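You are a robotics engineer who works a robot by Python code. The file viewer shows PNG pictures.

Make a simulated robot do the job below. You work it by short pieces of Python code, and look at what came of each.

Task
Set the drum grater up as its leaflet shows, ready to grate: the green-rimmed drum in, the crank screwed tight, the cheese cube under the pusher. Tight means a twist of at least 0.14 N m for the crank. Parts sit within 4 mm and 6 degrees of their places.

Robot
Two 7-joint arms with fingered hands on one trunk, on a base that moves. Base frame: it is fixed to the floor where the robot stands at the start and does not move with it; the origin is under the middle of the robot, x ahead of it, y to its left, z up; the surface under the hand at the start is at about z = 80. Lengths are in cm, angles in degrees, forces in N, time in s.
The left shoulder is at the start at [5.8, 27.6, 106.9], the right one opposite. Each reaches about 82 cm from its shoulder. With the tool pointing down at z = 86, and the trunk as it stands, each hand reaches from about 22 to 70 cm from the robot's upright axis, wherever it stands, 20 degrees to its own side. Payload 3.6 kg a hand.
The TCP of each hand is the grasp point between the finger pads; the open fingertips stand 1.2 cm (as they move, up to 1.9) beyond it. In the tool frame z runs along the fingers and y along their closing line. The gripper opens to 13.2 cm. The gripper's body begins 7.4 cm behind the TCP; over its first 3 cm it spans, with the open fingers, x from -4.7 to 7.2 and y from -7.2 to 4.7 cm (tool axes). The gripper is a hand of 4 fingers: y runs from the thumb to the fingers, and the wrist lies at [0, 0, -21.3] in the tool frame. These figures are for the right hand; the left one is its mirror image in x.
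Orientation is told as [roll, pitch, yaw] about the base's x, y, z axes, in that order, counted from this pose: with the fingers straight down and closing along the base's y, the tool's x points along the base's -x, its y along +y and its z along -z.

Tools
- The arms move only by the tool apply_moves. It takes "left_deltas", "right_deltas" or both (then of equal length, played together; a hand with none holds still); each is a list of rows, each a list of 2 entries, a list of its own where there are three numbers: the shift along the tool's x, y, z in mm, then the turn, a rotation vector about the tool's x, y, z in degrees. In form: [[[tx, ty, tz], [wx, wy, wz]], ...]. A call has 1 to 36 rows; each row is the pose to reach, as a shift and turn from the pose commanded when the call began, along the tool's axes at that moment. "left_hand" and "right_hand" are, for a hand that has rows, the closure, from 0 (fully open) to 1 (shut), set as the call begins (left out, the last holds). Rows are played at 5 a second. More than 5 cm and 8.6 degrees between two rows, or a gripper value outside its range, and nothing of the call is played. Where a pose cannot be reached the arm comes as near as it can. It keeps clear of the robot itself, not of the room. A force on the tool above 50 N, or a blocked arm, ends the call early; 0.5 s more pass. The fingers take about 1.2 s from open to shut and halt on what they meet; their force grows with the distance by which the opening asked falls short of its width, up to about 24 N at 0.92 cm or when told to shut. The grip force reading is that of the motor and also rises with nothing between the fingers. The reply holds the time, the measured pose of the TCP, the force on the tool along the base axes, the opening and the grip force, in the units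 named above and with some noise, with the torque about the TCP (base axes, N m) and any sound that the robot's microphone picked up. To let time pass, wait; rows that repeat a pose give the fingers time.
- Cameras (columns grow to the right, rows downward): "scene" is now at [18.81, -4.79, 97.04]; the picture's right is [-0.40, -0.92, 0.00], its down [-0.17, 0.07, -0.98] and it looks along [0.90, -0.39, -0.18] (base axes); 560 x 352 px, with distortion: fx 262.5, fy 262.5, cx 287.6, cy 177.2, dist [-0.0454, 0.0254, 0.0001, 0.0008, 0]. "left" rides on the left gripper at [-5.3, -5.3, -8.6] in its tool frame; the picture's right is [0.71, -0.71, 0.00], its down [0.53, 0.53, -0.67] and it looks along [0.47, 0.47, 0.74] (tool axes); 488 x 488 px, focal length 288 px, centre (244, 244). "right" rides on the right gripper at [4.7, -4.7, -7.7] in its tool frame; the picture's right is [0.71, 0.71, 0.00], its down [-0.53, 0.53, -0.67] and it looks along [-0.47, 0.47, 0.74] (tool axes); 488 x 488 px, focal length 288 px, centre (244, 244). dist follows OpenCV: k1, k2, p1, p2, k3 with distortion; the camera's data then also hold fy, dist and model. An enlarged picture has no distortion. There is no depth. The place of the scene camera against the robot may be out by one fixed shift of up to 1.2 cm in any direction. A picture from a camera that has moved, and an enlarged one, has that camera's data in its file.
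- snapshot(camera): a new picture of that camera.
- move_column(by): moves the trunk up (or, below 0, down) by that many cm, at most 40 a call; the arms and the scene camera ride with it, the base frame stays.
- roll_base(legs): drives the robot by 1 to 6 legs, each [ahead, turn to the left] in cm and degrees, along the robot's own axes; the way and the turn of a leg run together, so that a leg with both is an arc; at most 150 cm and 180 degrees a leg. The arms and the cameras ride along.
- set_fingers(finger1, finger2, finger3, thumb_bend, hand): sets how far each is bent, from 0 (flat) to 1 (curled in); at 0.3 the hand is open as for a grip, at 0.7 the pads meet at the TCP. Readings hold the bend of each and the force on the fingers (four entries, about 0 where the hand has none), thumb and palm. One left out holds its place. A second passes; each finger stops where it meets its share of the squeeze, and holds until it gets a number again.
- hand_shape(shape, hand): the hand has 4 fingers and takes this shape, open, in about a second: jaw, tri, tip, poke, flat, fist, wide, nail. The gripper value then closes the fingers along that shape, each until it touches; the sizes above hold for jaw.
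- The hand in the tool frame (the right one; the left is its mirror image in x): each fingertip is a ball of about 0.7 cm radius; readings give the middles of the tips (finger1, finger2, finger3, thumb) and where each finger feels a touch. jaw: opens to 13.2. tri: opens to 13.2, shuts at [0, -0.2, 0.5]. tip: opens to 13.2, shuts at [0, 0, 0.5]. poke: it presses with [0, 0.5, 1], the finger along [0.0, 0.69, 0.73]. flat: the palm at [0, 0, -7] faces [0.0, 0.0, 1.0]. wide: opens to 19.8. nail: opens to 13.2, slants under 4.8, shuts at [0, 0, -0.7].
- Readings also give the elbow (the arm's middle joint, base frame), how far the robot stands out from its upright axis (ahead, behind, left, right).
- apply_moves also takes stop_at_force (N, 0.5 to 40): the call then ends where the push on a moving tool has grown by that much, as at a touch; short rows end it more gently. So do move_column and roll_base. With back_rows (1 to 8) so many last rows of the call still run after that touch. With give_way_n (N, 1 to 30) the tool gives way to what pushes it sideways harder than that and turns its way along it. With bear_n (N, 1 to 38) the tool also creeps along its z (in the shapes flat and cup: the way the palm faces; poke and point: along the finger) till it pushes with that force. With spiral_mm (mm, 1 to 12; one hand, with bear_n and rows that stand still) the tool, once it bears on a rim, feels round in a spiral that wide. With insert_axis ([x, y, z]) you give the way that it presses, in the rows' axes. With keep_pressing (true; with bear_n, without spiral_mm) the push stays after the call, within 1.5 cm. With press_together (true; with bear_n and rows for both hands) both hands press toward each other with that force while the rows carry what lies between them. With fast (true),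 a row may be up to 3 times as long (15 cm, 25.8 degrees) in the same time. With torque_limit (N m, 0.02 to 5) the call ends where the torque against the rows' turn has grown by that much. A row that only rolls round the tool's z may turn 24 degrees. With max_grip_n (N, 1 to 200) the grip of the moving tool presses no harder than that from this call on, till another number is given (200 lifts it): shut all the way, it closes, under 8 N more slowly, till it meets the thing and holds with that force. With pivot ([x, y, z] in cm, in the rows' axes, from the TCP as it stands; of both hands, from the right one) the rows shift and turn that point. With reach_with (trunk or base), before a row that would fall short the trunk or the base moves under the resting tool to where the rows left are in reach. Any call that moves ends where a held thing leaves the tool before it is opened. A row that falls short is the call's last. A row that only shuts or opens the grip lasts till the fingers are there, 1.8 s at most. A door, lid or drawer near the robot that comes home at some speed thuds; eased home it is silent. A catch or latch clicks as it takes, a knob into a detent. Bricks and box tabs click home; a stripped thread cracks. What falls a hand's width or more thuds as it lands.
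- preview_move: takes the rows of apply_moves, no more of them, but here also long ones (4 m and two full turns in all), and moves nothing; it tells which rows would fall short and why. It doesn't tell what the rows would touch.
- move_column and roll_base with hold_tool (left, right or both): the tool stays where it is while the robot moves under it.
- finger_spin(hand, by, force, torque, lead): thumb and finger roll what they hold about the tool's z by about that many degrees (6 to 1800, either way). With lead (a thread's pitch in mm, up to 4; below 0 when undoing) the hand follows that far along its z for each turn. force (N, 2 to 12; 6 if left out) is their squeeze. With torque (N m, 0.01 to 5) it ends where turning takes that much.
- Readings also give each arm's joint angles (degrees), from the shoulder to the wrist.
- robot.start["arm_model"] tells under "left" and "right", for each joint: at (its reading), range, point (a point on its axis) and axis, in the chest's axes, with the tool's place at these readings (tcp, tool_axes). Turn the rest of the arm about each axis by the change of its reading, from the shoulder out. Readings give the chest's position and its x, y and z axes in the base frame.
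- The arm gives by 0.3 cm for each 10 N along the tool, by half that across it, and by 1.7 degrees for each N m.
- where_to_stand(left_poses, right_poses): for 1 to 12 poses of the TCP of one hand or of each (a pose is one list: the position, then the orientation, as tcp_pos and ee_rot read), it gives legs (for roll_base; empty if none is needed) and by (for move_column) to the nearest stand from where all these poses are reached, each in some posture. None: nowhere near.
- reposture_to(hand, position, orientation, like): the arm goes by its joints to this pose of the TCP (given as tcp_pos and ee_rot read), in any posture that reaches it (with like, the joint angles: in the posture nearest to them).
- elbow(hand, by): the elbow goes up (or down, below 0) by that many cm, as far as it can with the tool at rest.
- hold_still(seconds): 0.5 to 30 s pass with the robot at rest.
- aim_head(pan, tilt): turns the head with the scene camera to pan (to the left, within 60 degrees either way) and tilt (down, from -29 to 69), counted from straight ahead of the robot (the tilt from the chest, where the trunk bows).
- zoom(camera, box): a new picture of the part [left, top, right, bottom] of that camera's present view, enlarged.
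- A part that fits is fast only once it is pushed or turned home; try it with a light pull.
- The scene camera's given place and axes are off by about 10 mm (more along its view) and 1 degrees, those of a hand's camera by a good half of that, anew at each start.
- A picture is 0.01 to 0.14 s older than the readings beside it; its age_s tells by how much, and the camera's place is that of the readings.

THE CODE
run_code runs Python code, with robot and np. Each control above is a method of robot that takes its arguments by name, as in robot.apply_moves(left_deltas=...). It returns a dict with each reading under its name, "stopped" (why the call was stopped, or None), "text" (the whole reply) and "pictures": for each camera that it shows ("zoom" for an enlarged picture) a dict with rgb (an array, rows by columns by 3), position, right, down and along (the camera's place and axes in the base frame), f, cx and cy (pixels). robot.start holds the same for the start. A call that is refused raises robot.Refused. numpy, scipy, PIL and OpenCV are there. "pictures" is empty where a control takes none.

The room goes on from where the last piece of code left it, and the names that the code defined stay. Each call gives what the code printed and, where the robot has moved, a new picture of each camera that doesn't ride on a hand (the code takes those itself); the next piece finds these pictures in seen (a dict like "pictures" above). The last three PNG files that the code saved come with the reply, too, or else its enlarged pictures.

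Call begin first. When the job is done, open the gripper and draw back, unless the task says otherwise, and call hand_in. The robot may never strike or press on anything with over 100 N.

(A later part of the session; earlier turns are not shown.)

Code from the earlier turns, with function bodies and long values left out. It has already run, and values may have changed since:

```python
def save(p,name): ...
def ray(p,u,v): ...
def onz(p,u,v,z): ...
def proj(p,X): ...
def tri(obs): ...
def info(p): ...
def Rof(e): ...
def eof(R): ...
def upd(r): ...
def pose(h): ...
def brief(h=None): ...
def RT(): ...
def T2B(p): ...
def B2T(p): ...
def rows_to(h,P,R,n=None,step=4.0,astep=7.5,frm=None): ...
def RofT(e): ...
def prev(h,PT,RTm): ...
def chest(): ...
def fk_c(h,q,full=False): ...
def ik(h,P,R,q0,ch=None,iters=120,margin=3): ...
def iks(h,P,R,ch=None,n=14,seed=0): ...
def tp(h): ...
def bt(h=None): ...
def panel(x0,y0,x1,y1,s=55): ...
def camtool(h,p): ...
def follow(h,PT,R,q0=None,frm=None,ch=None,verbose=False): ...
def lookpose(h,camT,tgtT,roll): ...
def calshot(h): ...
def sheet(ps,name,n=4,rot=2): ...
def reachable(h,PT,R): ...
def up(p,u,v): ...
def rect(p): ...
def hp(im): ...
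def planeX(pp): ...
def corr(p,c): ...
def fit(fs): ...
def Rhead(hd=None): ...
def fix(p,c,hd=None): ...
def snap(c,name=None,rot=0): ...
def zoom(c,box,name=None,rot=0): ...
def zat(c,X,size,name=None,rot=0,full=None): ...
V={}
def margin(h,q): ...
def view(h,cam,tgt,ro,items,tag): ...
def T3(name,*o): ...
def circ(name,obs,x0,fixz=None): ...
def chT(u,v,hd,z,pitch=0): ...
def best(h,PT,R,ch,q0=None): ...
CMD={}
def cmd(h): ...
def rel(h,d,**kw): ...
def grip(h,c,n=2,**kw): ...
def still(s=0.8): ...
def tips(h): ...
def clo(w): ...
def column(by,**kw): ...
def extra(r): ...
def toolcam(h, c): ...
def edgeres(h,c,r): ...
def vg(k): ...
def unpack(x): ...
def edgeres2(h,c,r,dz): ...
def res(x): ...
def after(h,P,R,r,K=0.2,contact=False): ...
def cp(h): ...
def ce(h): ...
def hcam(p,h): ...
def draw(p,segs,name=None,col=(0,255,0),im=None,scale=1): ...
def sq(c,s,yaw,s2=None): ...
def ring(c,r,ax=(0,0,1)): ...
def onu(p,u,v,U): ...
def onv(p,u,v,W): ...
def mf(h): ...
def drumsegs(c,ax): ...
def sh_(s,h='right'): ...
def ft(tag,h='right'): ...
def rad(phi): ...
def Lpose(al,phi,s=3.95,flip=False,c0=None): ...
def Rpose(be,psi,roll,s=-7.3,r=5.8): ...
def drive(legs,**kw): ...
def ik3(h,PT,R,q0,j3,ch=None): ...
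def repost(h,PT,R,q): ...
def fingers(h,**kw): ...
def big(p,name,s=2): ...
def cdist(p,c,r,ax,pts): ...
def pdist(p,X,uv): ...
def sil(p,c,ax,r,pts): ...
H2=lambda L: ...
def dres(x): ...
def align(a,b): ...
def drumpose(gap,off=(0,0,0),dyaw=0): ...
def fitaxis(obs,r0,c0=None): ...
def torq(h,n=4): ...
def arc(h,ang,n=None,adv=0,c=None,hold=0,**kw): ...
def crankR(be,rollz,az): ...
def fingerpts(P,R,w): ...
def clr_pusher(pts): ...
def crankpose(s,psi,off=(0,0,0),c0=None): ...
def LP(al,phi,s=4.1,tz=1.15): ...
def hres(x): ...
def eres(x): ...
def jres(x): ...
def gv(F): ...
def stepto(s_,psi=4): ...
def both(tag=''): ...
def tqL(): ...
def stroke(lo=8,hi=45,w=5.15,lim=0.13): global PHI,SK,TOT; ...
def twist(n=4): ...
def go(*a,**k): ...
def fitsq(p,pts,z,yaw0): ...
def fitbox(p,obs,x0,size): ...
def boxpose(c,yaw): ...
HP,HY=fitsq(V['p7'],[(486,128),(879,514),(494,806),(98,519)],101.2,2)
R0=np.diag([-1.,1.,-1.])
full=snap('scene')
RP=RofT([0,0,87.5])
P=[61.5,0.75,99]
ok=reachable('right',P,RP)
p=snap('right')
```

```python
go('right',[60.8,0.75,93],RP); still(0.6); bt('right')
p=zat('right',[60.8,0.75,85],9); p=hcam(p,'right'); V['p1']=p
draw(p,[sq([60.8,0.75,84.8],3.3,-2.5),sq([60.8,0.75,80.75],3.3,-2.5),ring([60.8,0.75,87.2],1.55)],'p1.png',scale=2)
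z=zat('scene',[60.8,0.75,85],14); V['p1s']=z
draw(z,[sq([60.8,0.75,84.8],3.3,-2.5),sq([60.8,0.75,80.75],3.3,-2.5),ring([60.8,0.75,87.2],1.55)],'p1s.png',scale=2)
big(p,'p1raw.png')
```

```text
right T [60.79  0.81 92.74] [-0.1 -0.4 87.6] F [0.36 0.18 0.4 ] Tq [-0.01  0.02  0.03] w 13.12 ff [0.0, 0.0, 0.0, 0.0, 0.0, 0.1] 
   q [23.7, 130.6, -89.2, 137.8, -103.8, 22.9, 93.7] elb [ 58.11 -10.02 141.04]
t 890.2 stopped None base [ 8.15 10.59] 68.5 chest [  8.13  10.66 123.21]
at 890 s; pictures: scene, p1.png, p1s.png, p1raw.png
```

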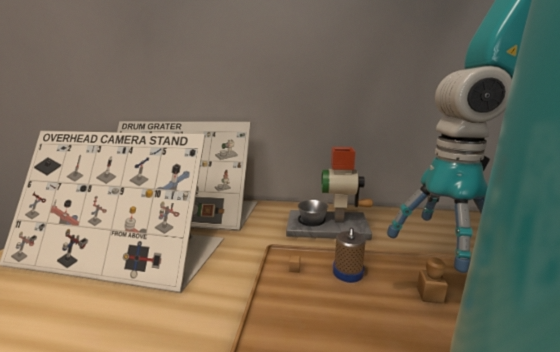

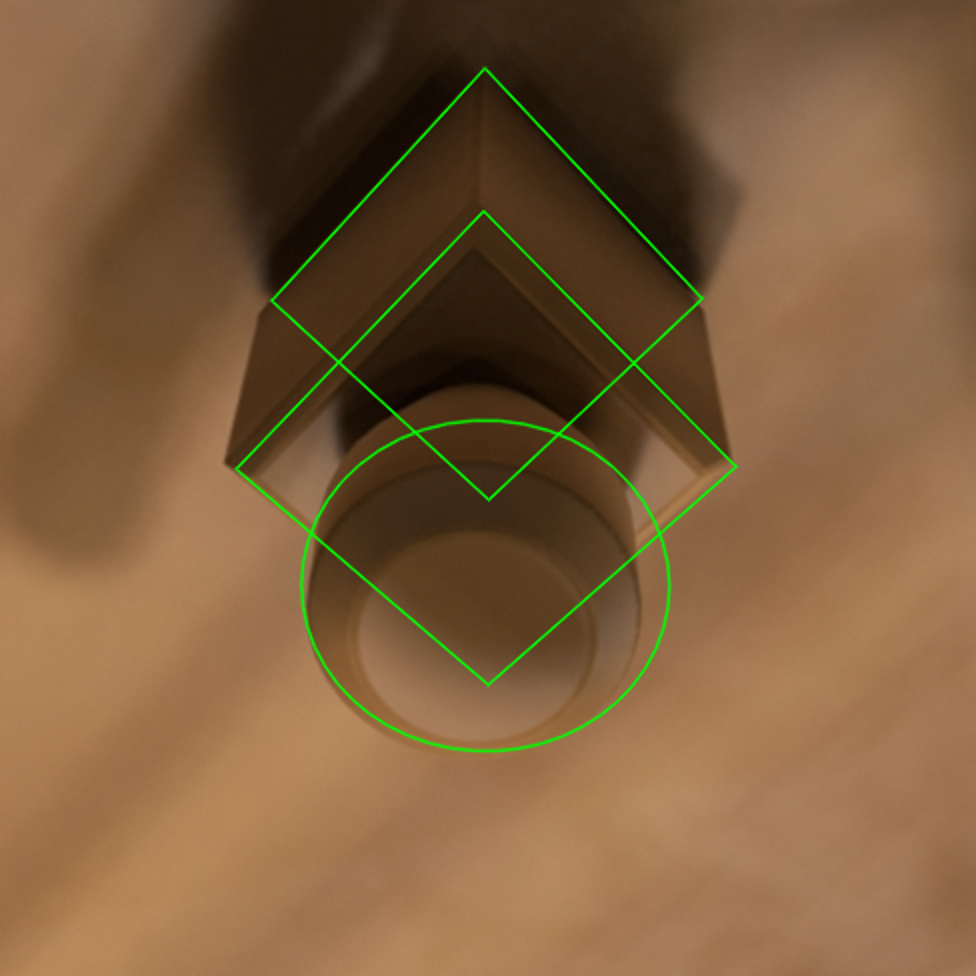

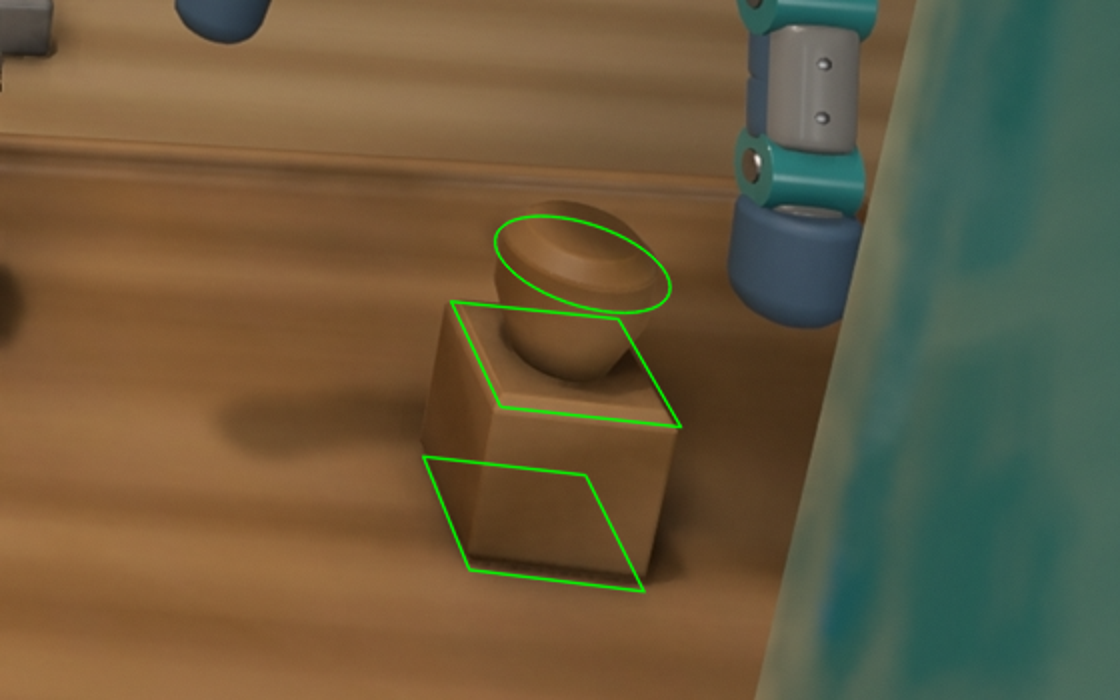

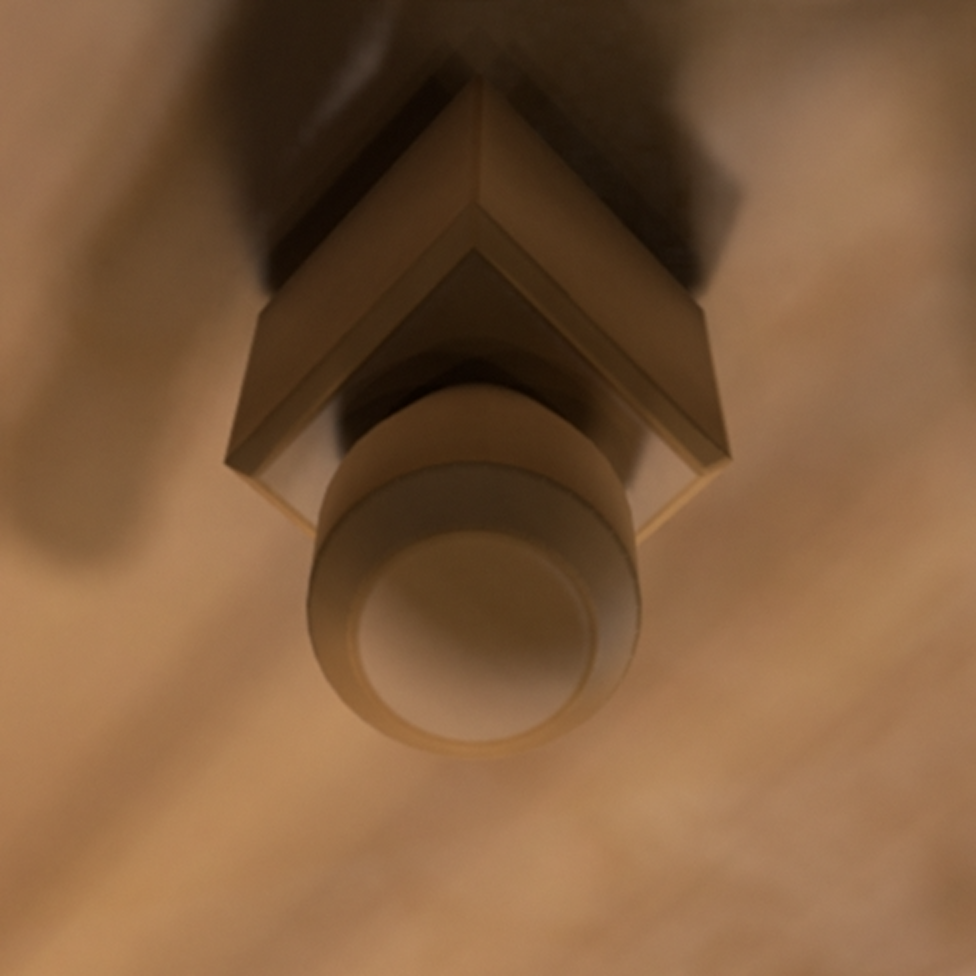

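```python
p=V['p1']
c=[onz(p,u/2,v/2,84.7) for u,v in [(225,463),(476,202),(732,458)]]
print(c,(c[0]+c[2])/2,np.linalg.norm(c[0]-c[1]),np.linalg.norm(c[2]-c[1]))
for a,b in ((0,1),(1,2)):
    d=c[b]-c[a]; print((np.degrees(np.arctan2(d[1],d[0]))+45)%90-45)
print('knob',[onz(p,u/2,v/2,87.35) for u,v in [(308,608),(641,608),(474,463),(474,757)]])
PP=(c[0]+c[2])/2
grip('right',clo(5.2),5,max_grip_n=10); print(tips('right'))
go('right',[PP[0],PP[1],89.5],RP,step=2)
go('right',[PP[0],PP[1],87.3],RP,step=0.8,stop_at_force=4)
still(0.6); bt('right'); print(tips('right'))
p=snap('right'); big(p,'p2.png')
z=zat('scene',[60.8,0.75,86],14,'p2s.png')
```

```text
[array([62.6 ,  2.39, 84.7 ]), array([62.44, -0.96, 84.7 ]), array([59.12, -0.83, 84.7 ])] [60.86  0.78 84.7 ] 3.3541212808328074 3.3273006514857895
-2.720698294230658
-2.121401946040777
knob [array([61.87,  1.77, 87.35]), array([59.8 , -0.1 , 87.35]), array([61.7 , -0.13, 87.35]), array([59.85,  1.95, 87.35])]
[[60.67 -2.38 92.23]
 [57.52  0.94 92.21]
 [60.88  4.17 92.27]
 [64.08  0.57 92.12]]
right T [60.78  0.69 87.21] [-0.2 -0.2 87.5] F [ 0.71  0.14 -0.1 ] Tq [-0.    0.01 -0.02] w 5.28 ff [0.0, 0.1, 0.1, 0.0, 0.1, 0.1] 
   q [24.9, 119.2, -95.2, 132.8, -124.2, 22.4, 112.3] elb [ 61.38  -9.41 136.  ]
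t 895.6 stopped None base [ 8.15 10.59] 68.5 chest [  8.13  10.67 123.21]
[[60.66 -2.51 86.71]
 [57.52  0.81 86.68]
 [60.88  4.04 86.73]
 [64.08  0.44 86.59]]
at 896 s; pictures: scene, p2.png, p2s.png
```

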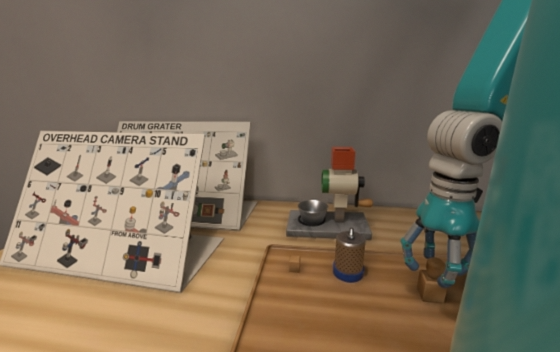

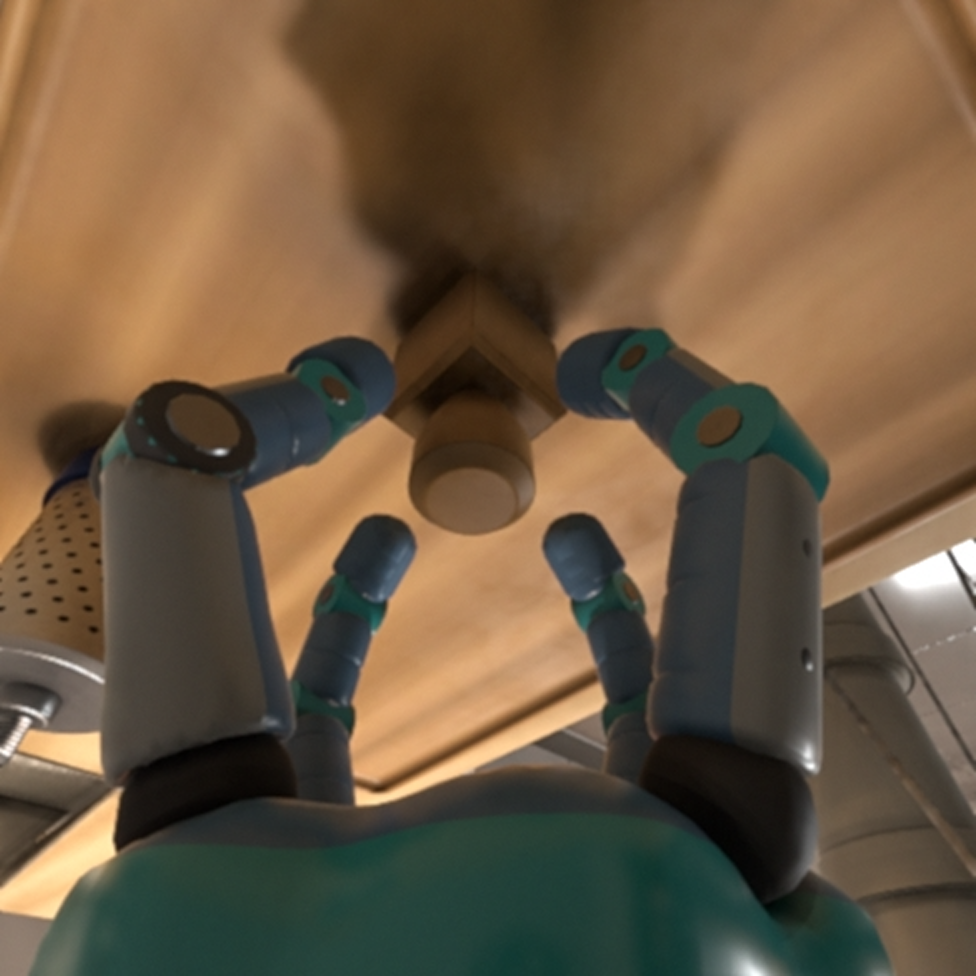

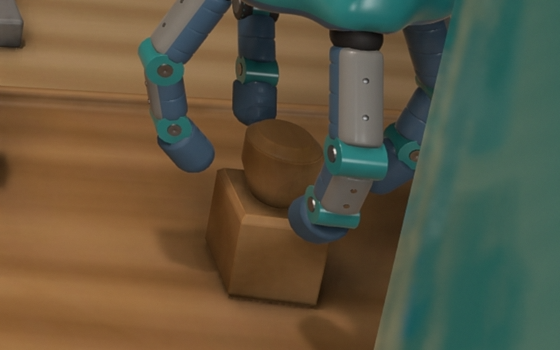

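```python
go('right',[PP[0]+0.05,PP[1]+0.03,87.15],RP)
grip('right',1.0,8,max_grip_n=10); still(0.6); bt('right'); print(tips('right')); print('mf',mf('right'))
GZ=tp('right')[0][2]
rel('right',[0,0,3],step=0.8); still(0.8); bt('right'); print('mf',mf('right'))
p=snap('right'); big(p,'p3.png')
z=zat('scene',[60.8,0.75,88],14,'p3s.png')
```

```text
right T [60.84  0.86 87.19] [-0.1 -0.3 87.5] F [ 0.81 -0.49  0.6 ] Tq [0.01 0.   0.01] w 2.54 ff [9.0, 7.8, 9.7, 0.0, 8.4, 0.0] 
   q [24.9, 119.0, -95.1, 132.5, -124.1, 22.4, 112.2] elb [ 61.31  -9.   135.95]
t 899.5 stopped None base [ 8.15 10.59] 68.5 chest [  8.14  10.66 123.2 ]
[[60.84 -0.78 86.63]
 [59.16  0.89 86.77]
 [60.91  2.8  86.73]
 [62.71  0.81 86.7 ]]
mf [-0.18  0.09  0.17]
right T [60.81  0.88 89.95] [-0.2 -0.3 87.5] F [-0.05  0.76 -0.5 ] Tq [-0.03  0.03 -0.01] w 2.49 ff [9.9, 7.3, 10.3, 0.0, 8.3, 0.0] 
   q [24.1, 125.0, -91.8, 135.6, -114.1, 22.6, 103.1] elb [ 60.07  -9.75 138.59]
t 901.6 stopped None base [ 8.15 10.59] 68.5 chest [  8.14  10.66 123.2 ]
mf [-0.18  0.16 -0.47]
at 902 s; pictures: scene, p3.png, p3s.png
```

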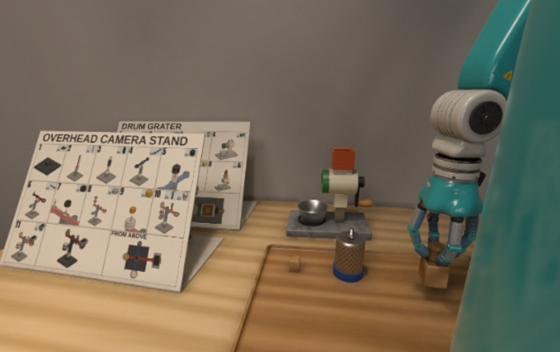

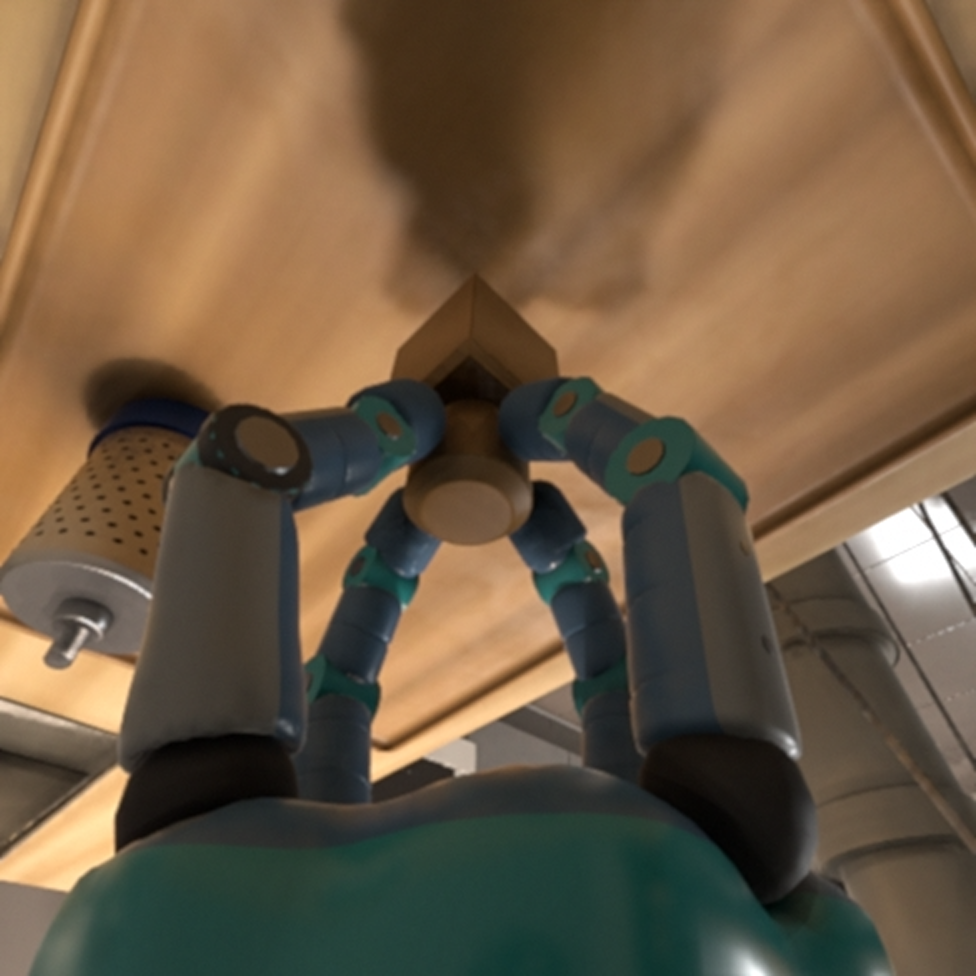

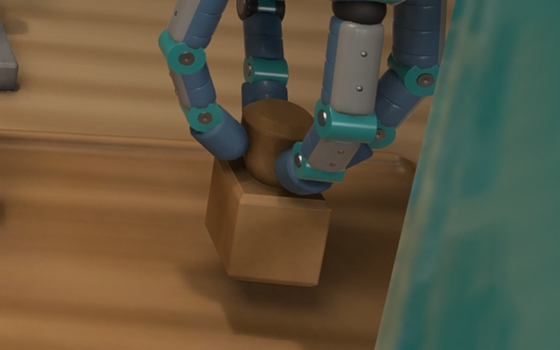

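```python
RH=RofT([0,0,92.9])
for P,Rr in (([61.5,0.8,98],RP),([70,2,105],RP),([77,7,111],RH),([HP[0],HP[1]-0.15,111],RH)):
    ok=reachable('right',P,Rr); print(P,ok)
    if not ok: break
    go('right',P,Rr,step=3)
still(0.8); bt('right'); print('mf',mf('right'))
p=snap('right'); big(p,'p4.png')
z=zat('scene',[85.1,15.5,104],16); V['p4s']=z; big(z,'p4s.png')
```

```text
[61.5, 0.8, 98] True
[70, 2, 105] True
[77, 7, 111] True
[np.float64(85.10217260813866), np.float64(15.417540075740165), 111] True
right T [ 85.11  15.6  110.94] [ 0.1  0.  92.7] F [-0.27 -0.36  0.2 ] Tq [-0.    0.02  0.01] w 2.45 ff [8.8, 6.8, 10.6, 0.1, 9.0, 0.0] 
   q [40.6, 107.0, -48.0, 73.0, -71.3, 87.7, 47.4] elb [ 64.37  -5.19 132.43]
t 907.5 stopped None base [ 8.15 10.59] 68.5 chest [  8.07  10.61 123.3 ]
mf [-0.07 -0.2  -0.38]
at 907 s; pictures: scene, p4.png, p4s.png
```

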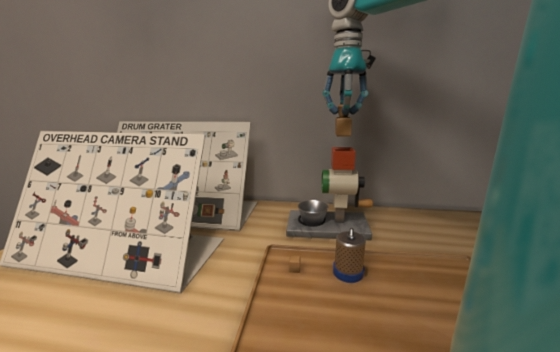

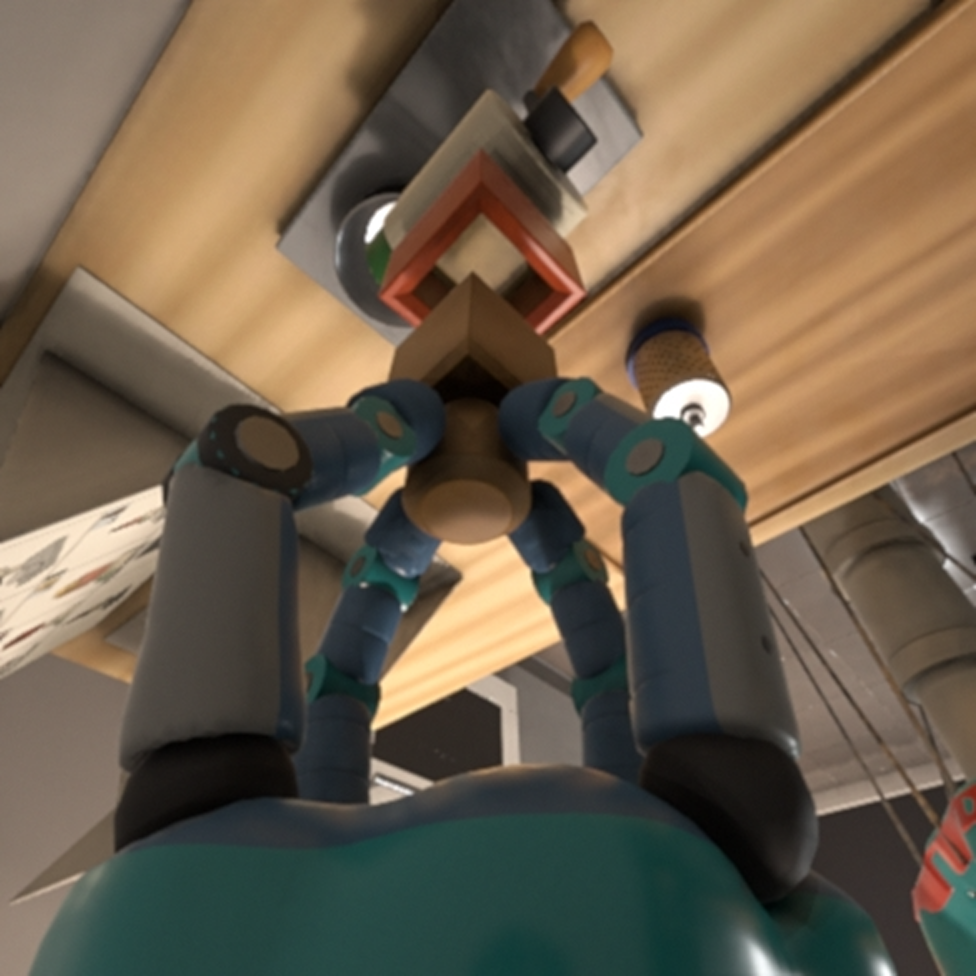

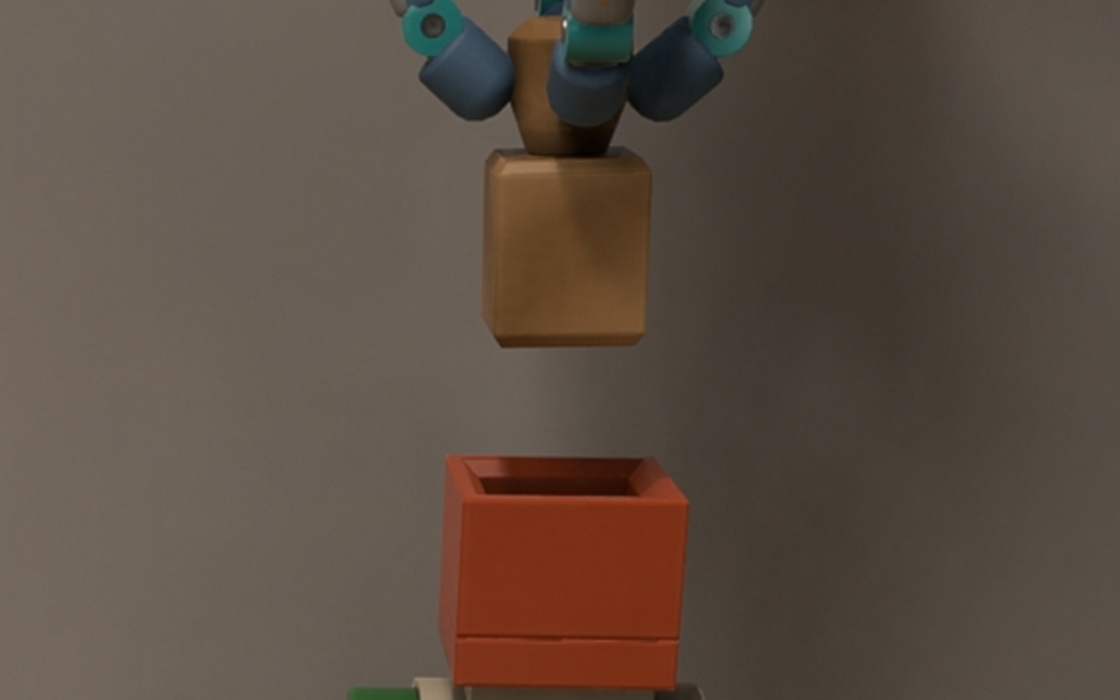

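```python
go('right',[HP[0],HP[1]-0.1,108.3],RH,step=1.0,stop_at_force=4); still(0.8); bt('right')
p=zat('right',[85.1,15.57,101.5],9); p=hcam(p,'right'); V['p5']=p; big(p,'p5.png')
z=zat('scene',[85.1,15.5,102.5],12); V['p5s']=z; big(z,'p5s.png')
```

```text
right T [ 85.13  15.33 108.23] [ 0.1  0.  92.7] F [ 0.31  0.49 -0.8 ] Tq [ 0.03 -0.01  0.01] w 2.5 ff [9.0, 6.2, 11.0, 0.1, 9.6, 0.1] 
   q [37.8, 106.6, -49.7, 74.0, -70.3, 83.1, 47.2] elb [ 64.65  -4.85 131.95]
t 909.8 stopped None base [ 8.15 10.59] 68.5 chest [  8.07  10.6  123.3 ]
at 910 s; pictures: scene, p5.png, p5s.png
```

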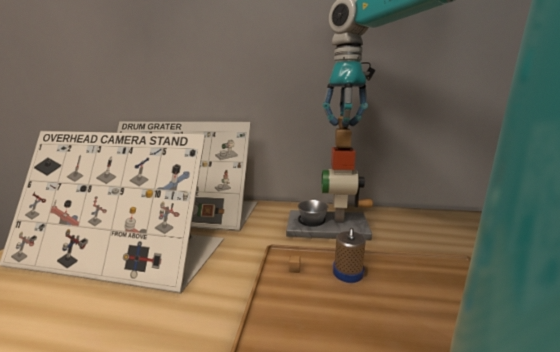

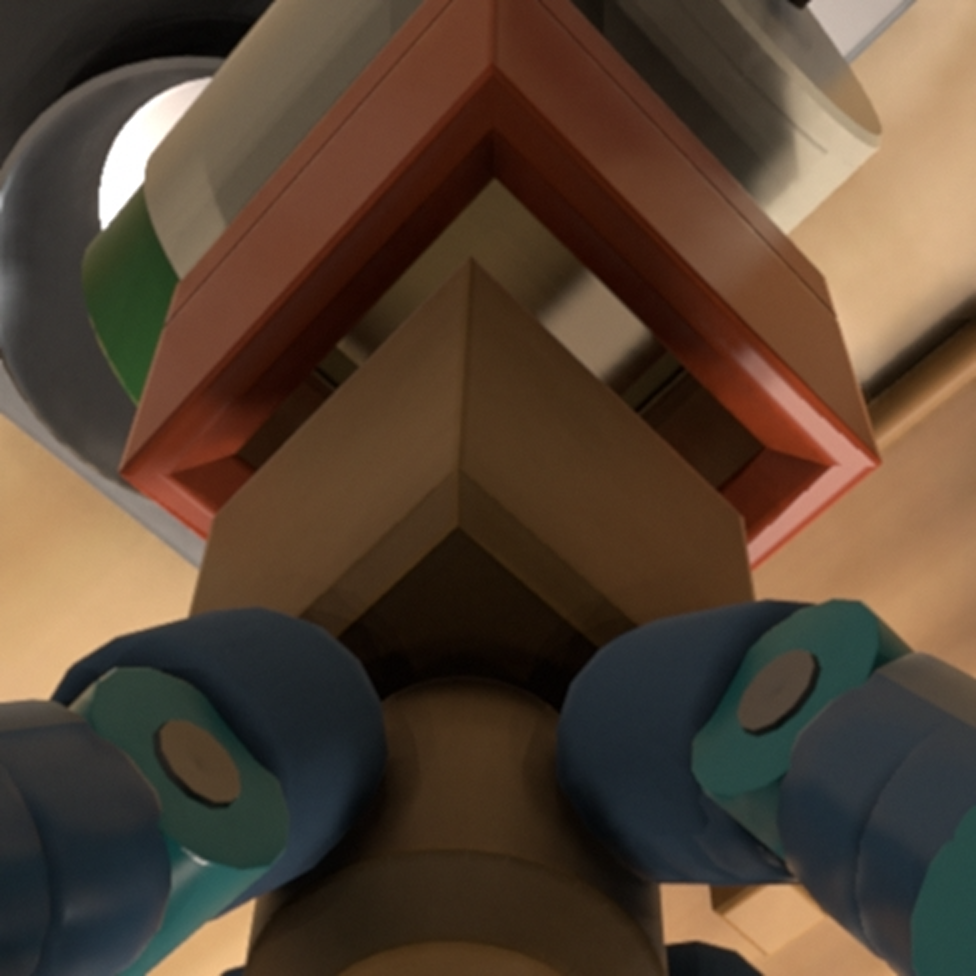

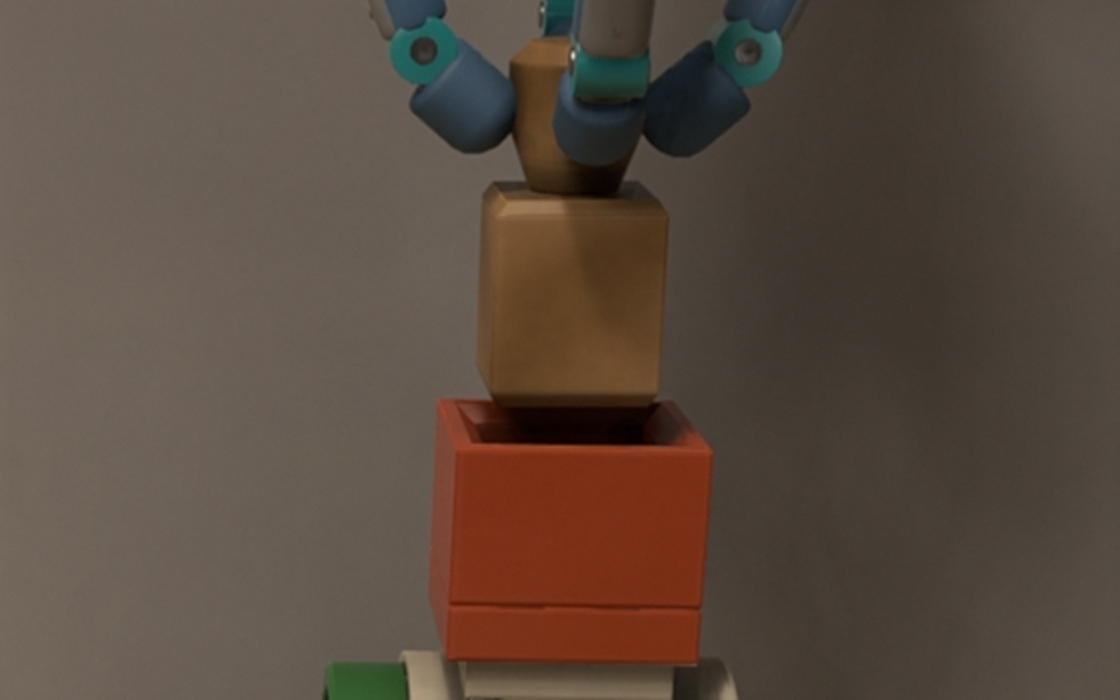

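```python
p=V['p5']
def three(p,pts,z):
    c=[onz(p,u/2,v/2,z) for u,v in pts]
    an=[(np.degrees(np.arctan2(*(c[b]-c[a])[[1,0]]))+45)%90-45 for a,b in ((0,1),(1,2))]
    print('z',z,'centre',(c[0]+c[2])/2,'sides',np.round([np.linalg.norm(c[0]-c[1]),np.linalg.norm(c[2]-c[1])],2),'yaw',np.round(an,1))
    return (c[0]+c[2])/2
for z in (101.0,101.2,101.4): three(p,[(119,472),(495,68),(881,461)],z)
for z in (102.0,102.2,102.4,102.6): three(p,[(216,518),(471,256),(743,519)],z)
print(cp('right'))
```

```text
z 101.0 centre [ 84.96  15.61 101.  ] sides [5.1  5.05] yaw [2.8 3.5]
z 101.2 centre [ 85.03  15.54 101.2 ] sides [5.04 4.99] yaw [2.8 3.5]
z 101.4 centre [ 85.11  15.47 101.4 ] sides [4.98 4.93] yaw [2.8 3.5]
z 102.0 centre [ 85.08  15.74 102.  ] sides [3.36 3.43] yaw [3.1 2.9]
z 102.2 centre [ 85.16  15.66 102.2 ] sides [3.32 3.39] yaw [3.1 2.9]
z 102.4 centre [ 85.24  15.58 102.4 ] sides [3.27 3.34] yaw [3.1 2.9]
z 102.6 centre [ 85.32  15.51 102.6 ] sides [3.23 3.3 ] yaw [3.1 2.9]
[ 85.11  15.43 108.28]
at 910 s; pictures: none, as the robot has not moved
```

```python
rel('right',[-0.12,-0.11,0]); 
c=cp('right')
r=go('right',[c[0],c[1],106.2],step=0.4,stop_at_force=3); still(0.6); bt('right'); print('mf',mf('right'))
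if not r['stopped']:
    c=cp('right')
    r=go('right',[c[0],c[1],104.0],step=0.2,stop_at_force=3); still(0.6); bt('right'); print('mf',mf('right'))
p=zat('right',[85.1,15.57,101.5],10); V['p6']=p; big(p,'p6.png')
z=zat('scene',[85.1,15.5,101],14); V['p6s']=z; big(z,'p6s.png')
```

```text
right T [ 85.01  15.35 106.34] [ 0.1  0.  92.7] F [ 0.14 -0.49 -0.7 ] Tq [-0.    0.01  0.01] w 2.55 ff [8.7, 6.0, 10.4, 0.0, 9.6, 0.0] 
   q [35.9, 106.1, -50.8, 75.0, -69.8, 79.9, 47.4] elb [ 64.65  -5.03 131.67]
t 912.8 stopped None base [ 8.15 10.59] 68.5 chest [  8.07  10.6  123.3 ]
mf [ 0.25 -0.07 -0.49]
STOPPED stopped in row 10 (right hand): the force on the tool changed by as much as was asked; the commanded pose now lies on the row's line, as far along as the tool got
  >> stopped in row 10 (right hand): the force on the tool changed by as much as was asked; the commanded pose now lies on the row's line, as far along as the tool got
right T [ 85.    15.26 104.91] [ 0.1  0.  92.7] F [-0.05  0.98  1.3 ] Tq [ 0.    0.   -0.03] w 2.5 ff [8.5, 6.3, 11.0, 0.0, 9.4, 0.0] 
   q [34.7, 105.5, -51.5, 75.2, -69.7, 77.8, 47.4] elb [ 64.81  -4.54 131.59]
t 915.9 stopped None base [ 8.15 10.59] 68.5 chest [  8.05  10.6  123.3 ]
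mf [-0.01  0.14  1.4 ]
at 916 s; pictures: scene, p6.png, p6s.png
```

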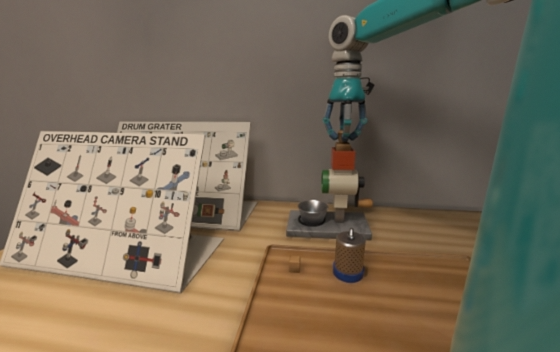

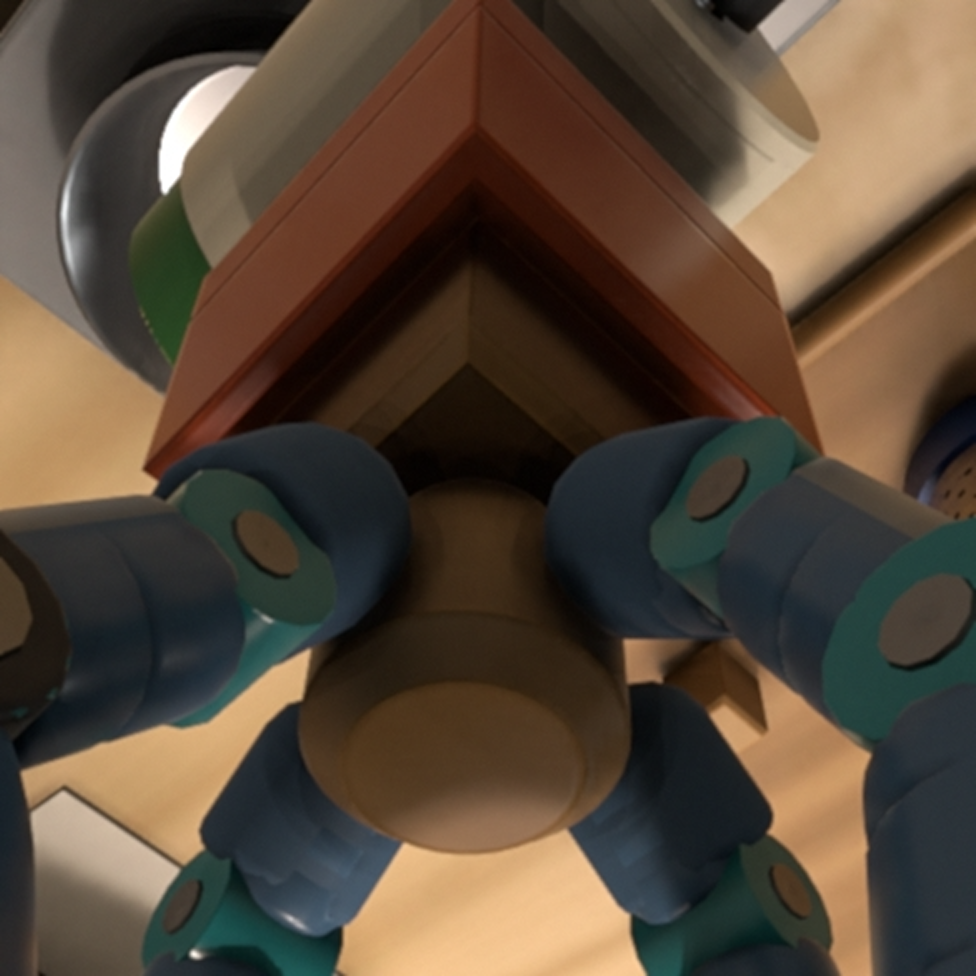

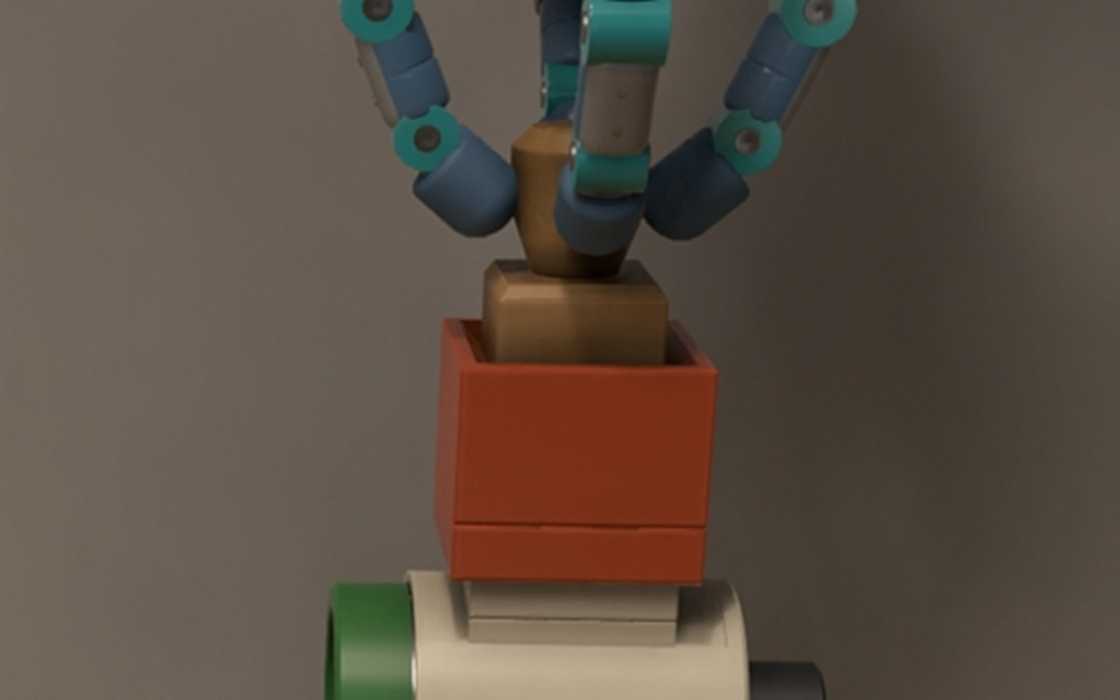

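```python
big(V['e5'],'e5.png')
print({k:V['e5'][k] for k in ('position','along','f','cx','cy')})
print([k for k in V if k.startswith('e') or k.startswith('ch')])
```

```text
{'position': array([ 85.01,  15.6 , 123.21]), 'along': array([ 0., -0., -1.]), 'f': 1670.3, 'cx': 238.2, 'cy': 255.6}
['e1', 'e2', 'e3', 'e3s', 'e4', 'e4s', 'e5', 'e5s']
at 916 s; pictures: e5.png
```

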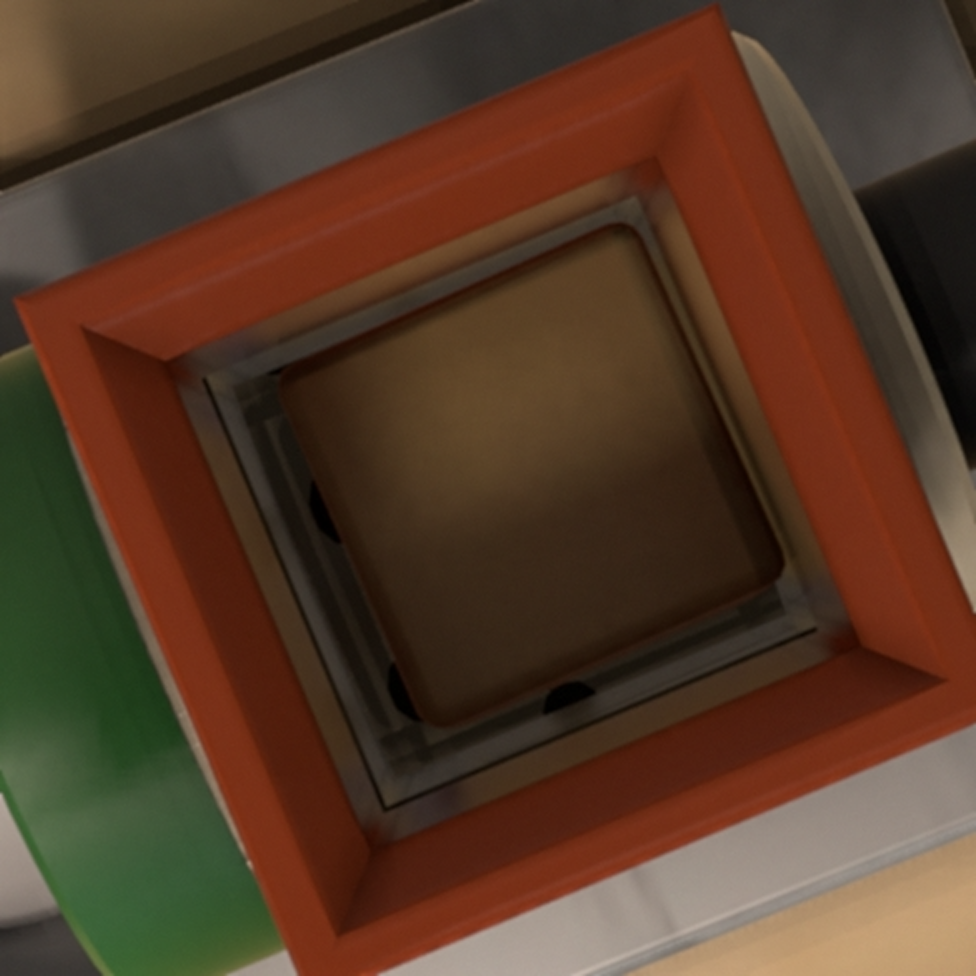

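```python
z0=tp('right')[0][2]
c=cp('right')
r=go('right',[c[0],c[1],c[2]-0.4],step=0.1,stop_at_force=3.5,contact=True); still(0.8); bt('right'); print('mf',mf('right'),'sank',z0-tp('right')[0][2])
for i in range(4):
    if mf('right')[2]<0.8: break
    rel('right',[0,0,0.08],contact=True); still(0.6); print('mf',mf('right'),tp('right')[0])
grip('right',clo(3.6),4); grip('right',clo(6.0),4); still(0.6); bt('right'); print(tips('right'))
z=zat('scene',[85.1,15.5,101],14); V['p7s']=z; big(z,'p7s.png')
p=zat('right',[85.1,15.57,101.5],10); V['p7']=p; big(p,'p7.png')
```

```text
STOPPED stopped in row 5 (right hand): the force on the tool changed by as much as was asked; the commanded pose now lies on the row's line, as far along as the tool got
  >> stopped in row 5 (right hand): the force on the tool changed by as much as was asked; the commanded pose now lies on the row's line, as far along as the tool got
right T [ 84.93  15.33 104.98] [ 0.1  0.  92.7] F [ 0.36 -0.71  2.1 ] Tq [ 0.06  0.03 -0.01] w 2.53 ff [8.5, 6.0, 10.8, 0.0, 9.4, 0.0] 
   q [34.6, 105.6, -51.4, 75.6, -69.7, 77.7, 47.7] elb [ 64.82  -4.58 131.6 ]
t 918.2 stopped None base [ 8.15 10.59] 68.5 chest [  8.04  10.59 123.3 ]
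mf [ 0.09 -0.06  2.05] sank -0.07000000000000739
mf [-0.35 -0.04  0.12] [ 85.01  15.31 104.83]
right T [ 84.98  15.4  104.9 ] [ 0.1  0.  92.7] F [-0.5   0.53 -0.2 ] Tq [-0.   -0.01  0.  ] w 5.86 ff [0.0, 0.0, 0.0, 0.0, 0.0, 0.0] 
   q [34.6, 105.5, -51.4, 75.4, -69.8, 77.8, 47.6] elb [ 65.14  -4.76 131.17]
t 923.1 stopped None base [ 8.15 10.59] 68.5 chest [  8.06  10.59 123.3 ]
[[ 85.14  11.74 104.26]
 [ 81.36  15.27 104.25]
 [ 84.82  19.01 104.32]
 [ 88.62  15.55 104.28]]
at 923 s; pictures: scene, p7s.png, p7.png
```

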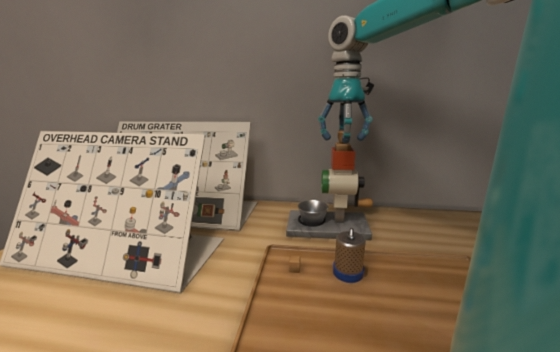

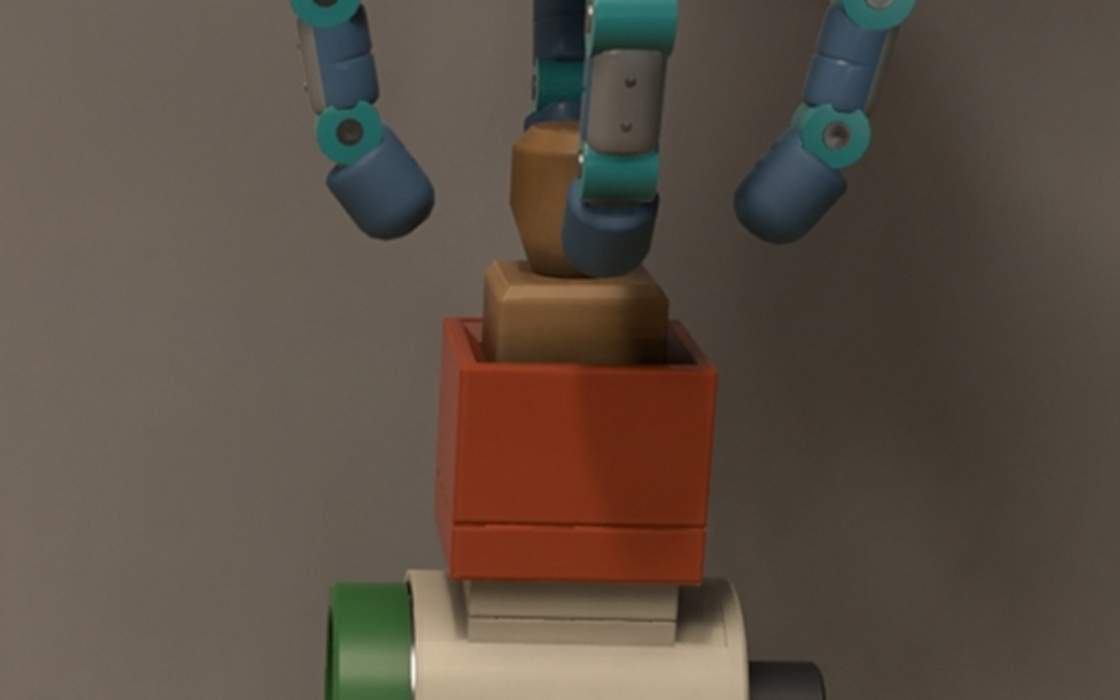

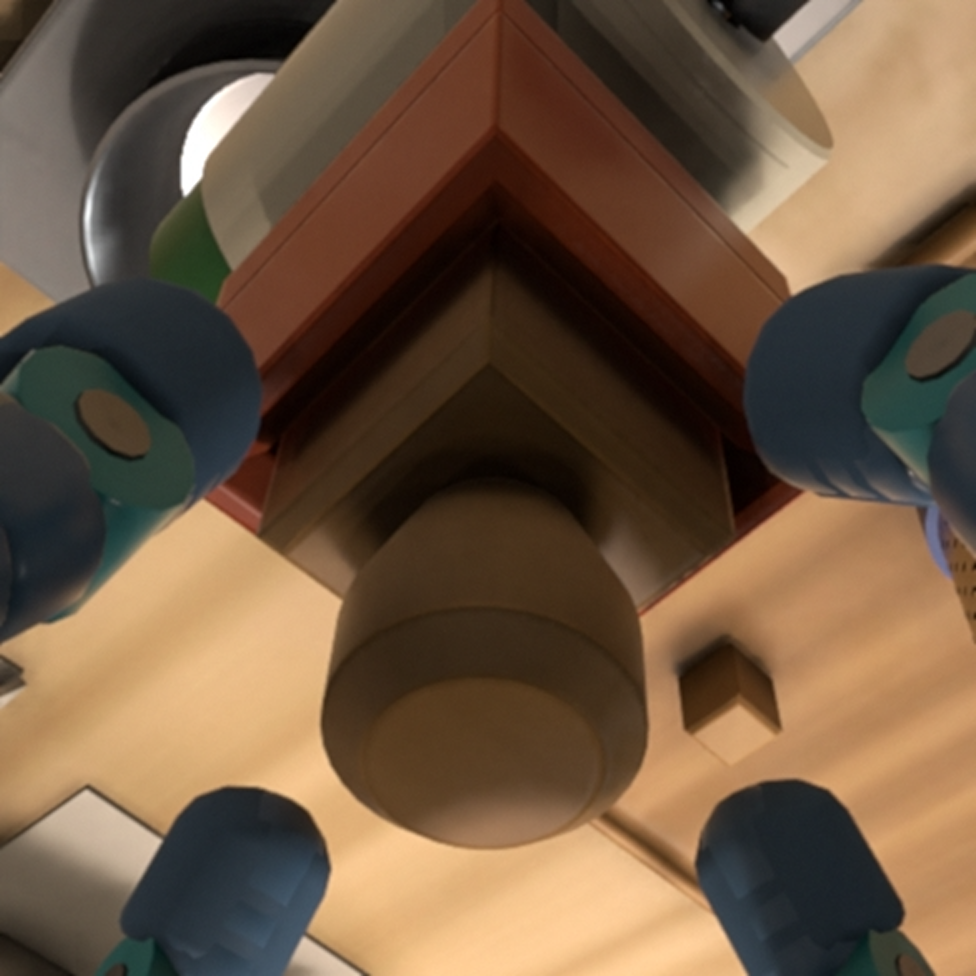

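```python
c=cp('right')
go('right',[c[0],c[1],113],step=1.5)
grip('right',0.0,5)
p=zat('right',[85.1,15.57,96],24); big(p,'f0.png')
P=[76,-2,113]
if reachable('right',P,RH): go('right',P,RH,step=3)
still(2.0); bt()
full=snap('scene')
z=zat('scene',[85.1,16,93],30,full=full); V['f1']=z; big(z,'f1.png')
z=zoom('scene',[110,115,260,235]); big(z,'f2.png')
```

```text
left T [-11.93  50.38 120.62] [ 0.1  0.3 49.3] F [-0.54  0.62  0.2 ] Tq [-0.04  0.01  0.02] w 13.15 ff [0.0, 0.1, 0.1, 0.1, 0.0, 0.0] 
   q [61.8, 82.3, -20.5, 127.9, -61.9, 115.2, -41.5] elb [-37.32  47.16 128.39]
right T [ 76.17  -2.01 112.9 ] [-0.1  0.1 93.2] F [0.26 0.58 0.1 ] Tq [-0.02  0.01  0.01] w 13.11 ff [0.2, 0.0, 0.0, 0.0, 0.0, 0.0] 
   q [40.1, 144.3, -78.3, 102.0, -48.1, 65.7, 27.5] elb [ 52.08 -13.98 144.29]
t 930.7 stopped None base [ 8.15 10.59] 68.5 chest [  8.15  10.71 123.4 ]
at 931 s; pictures: scene, f0.png, f1.png, f2.png
```

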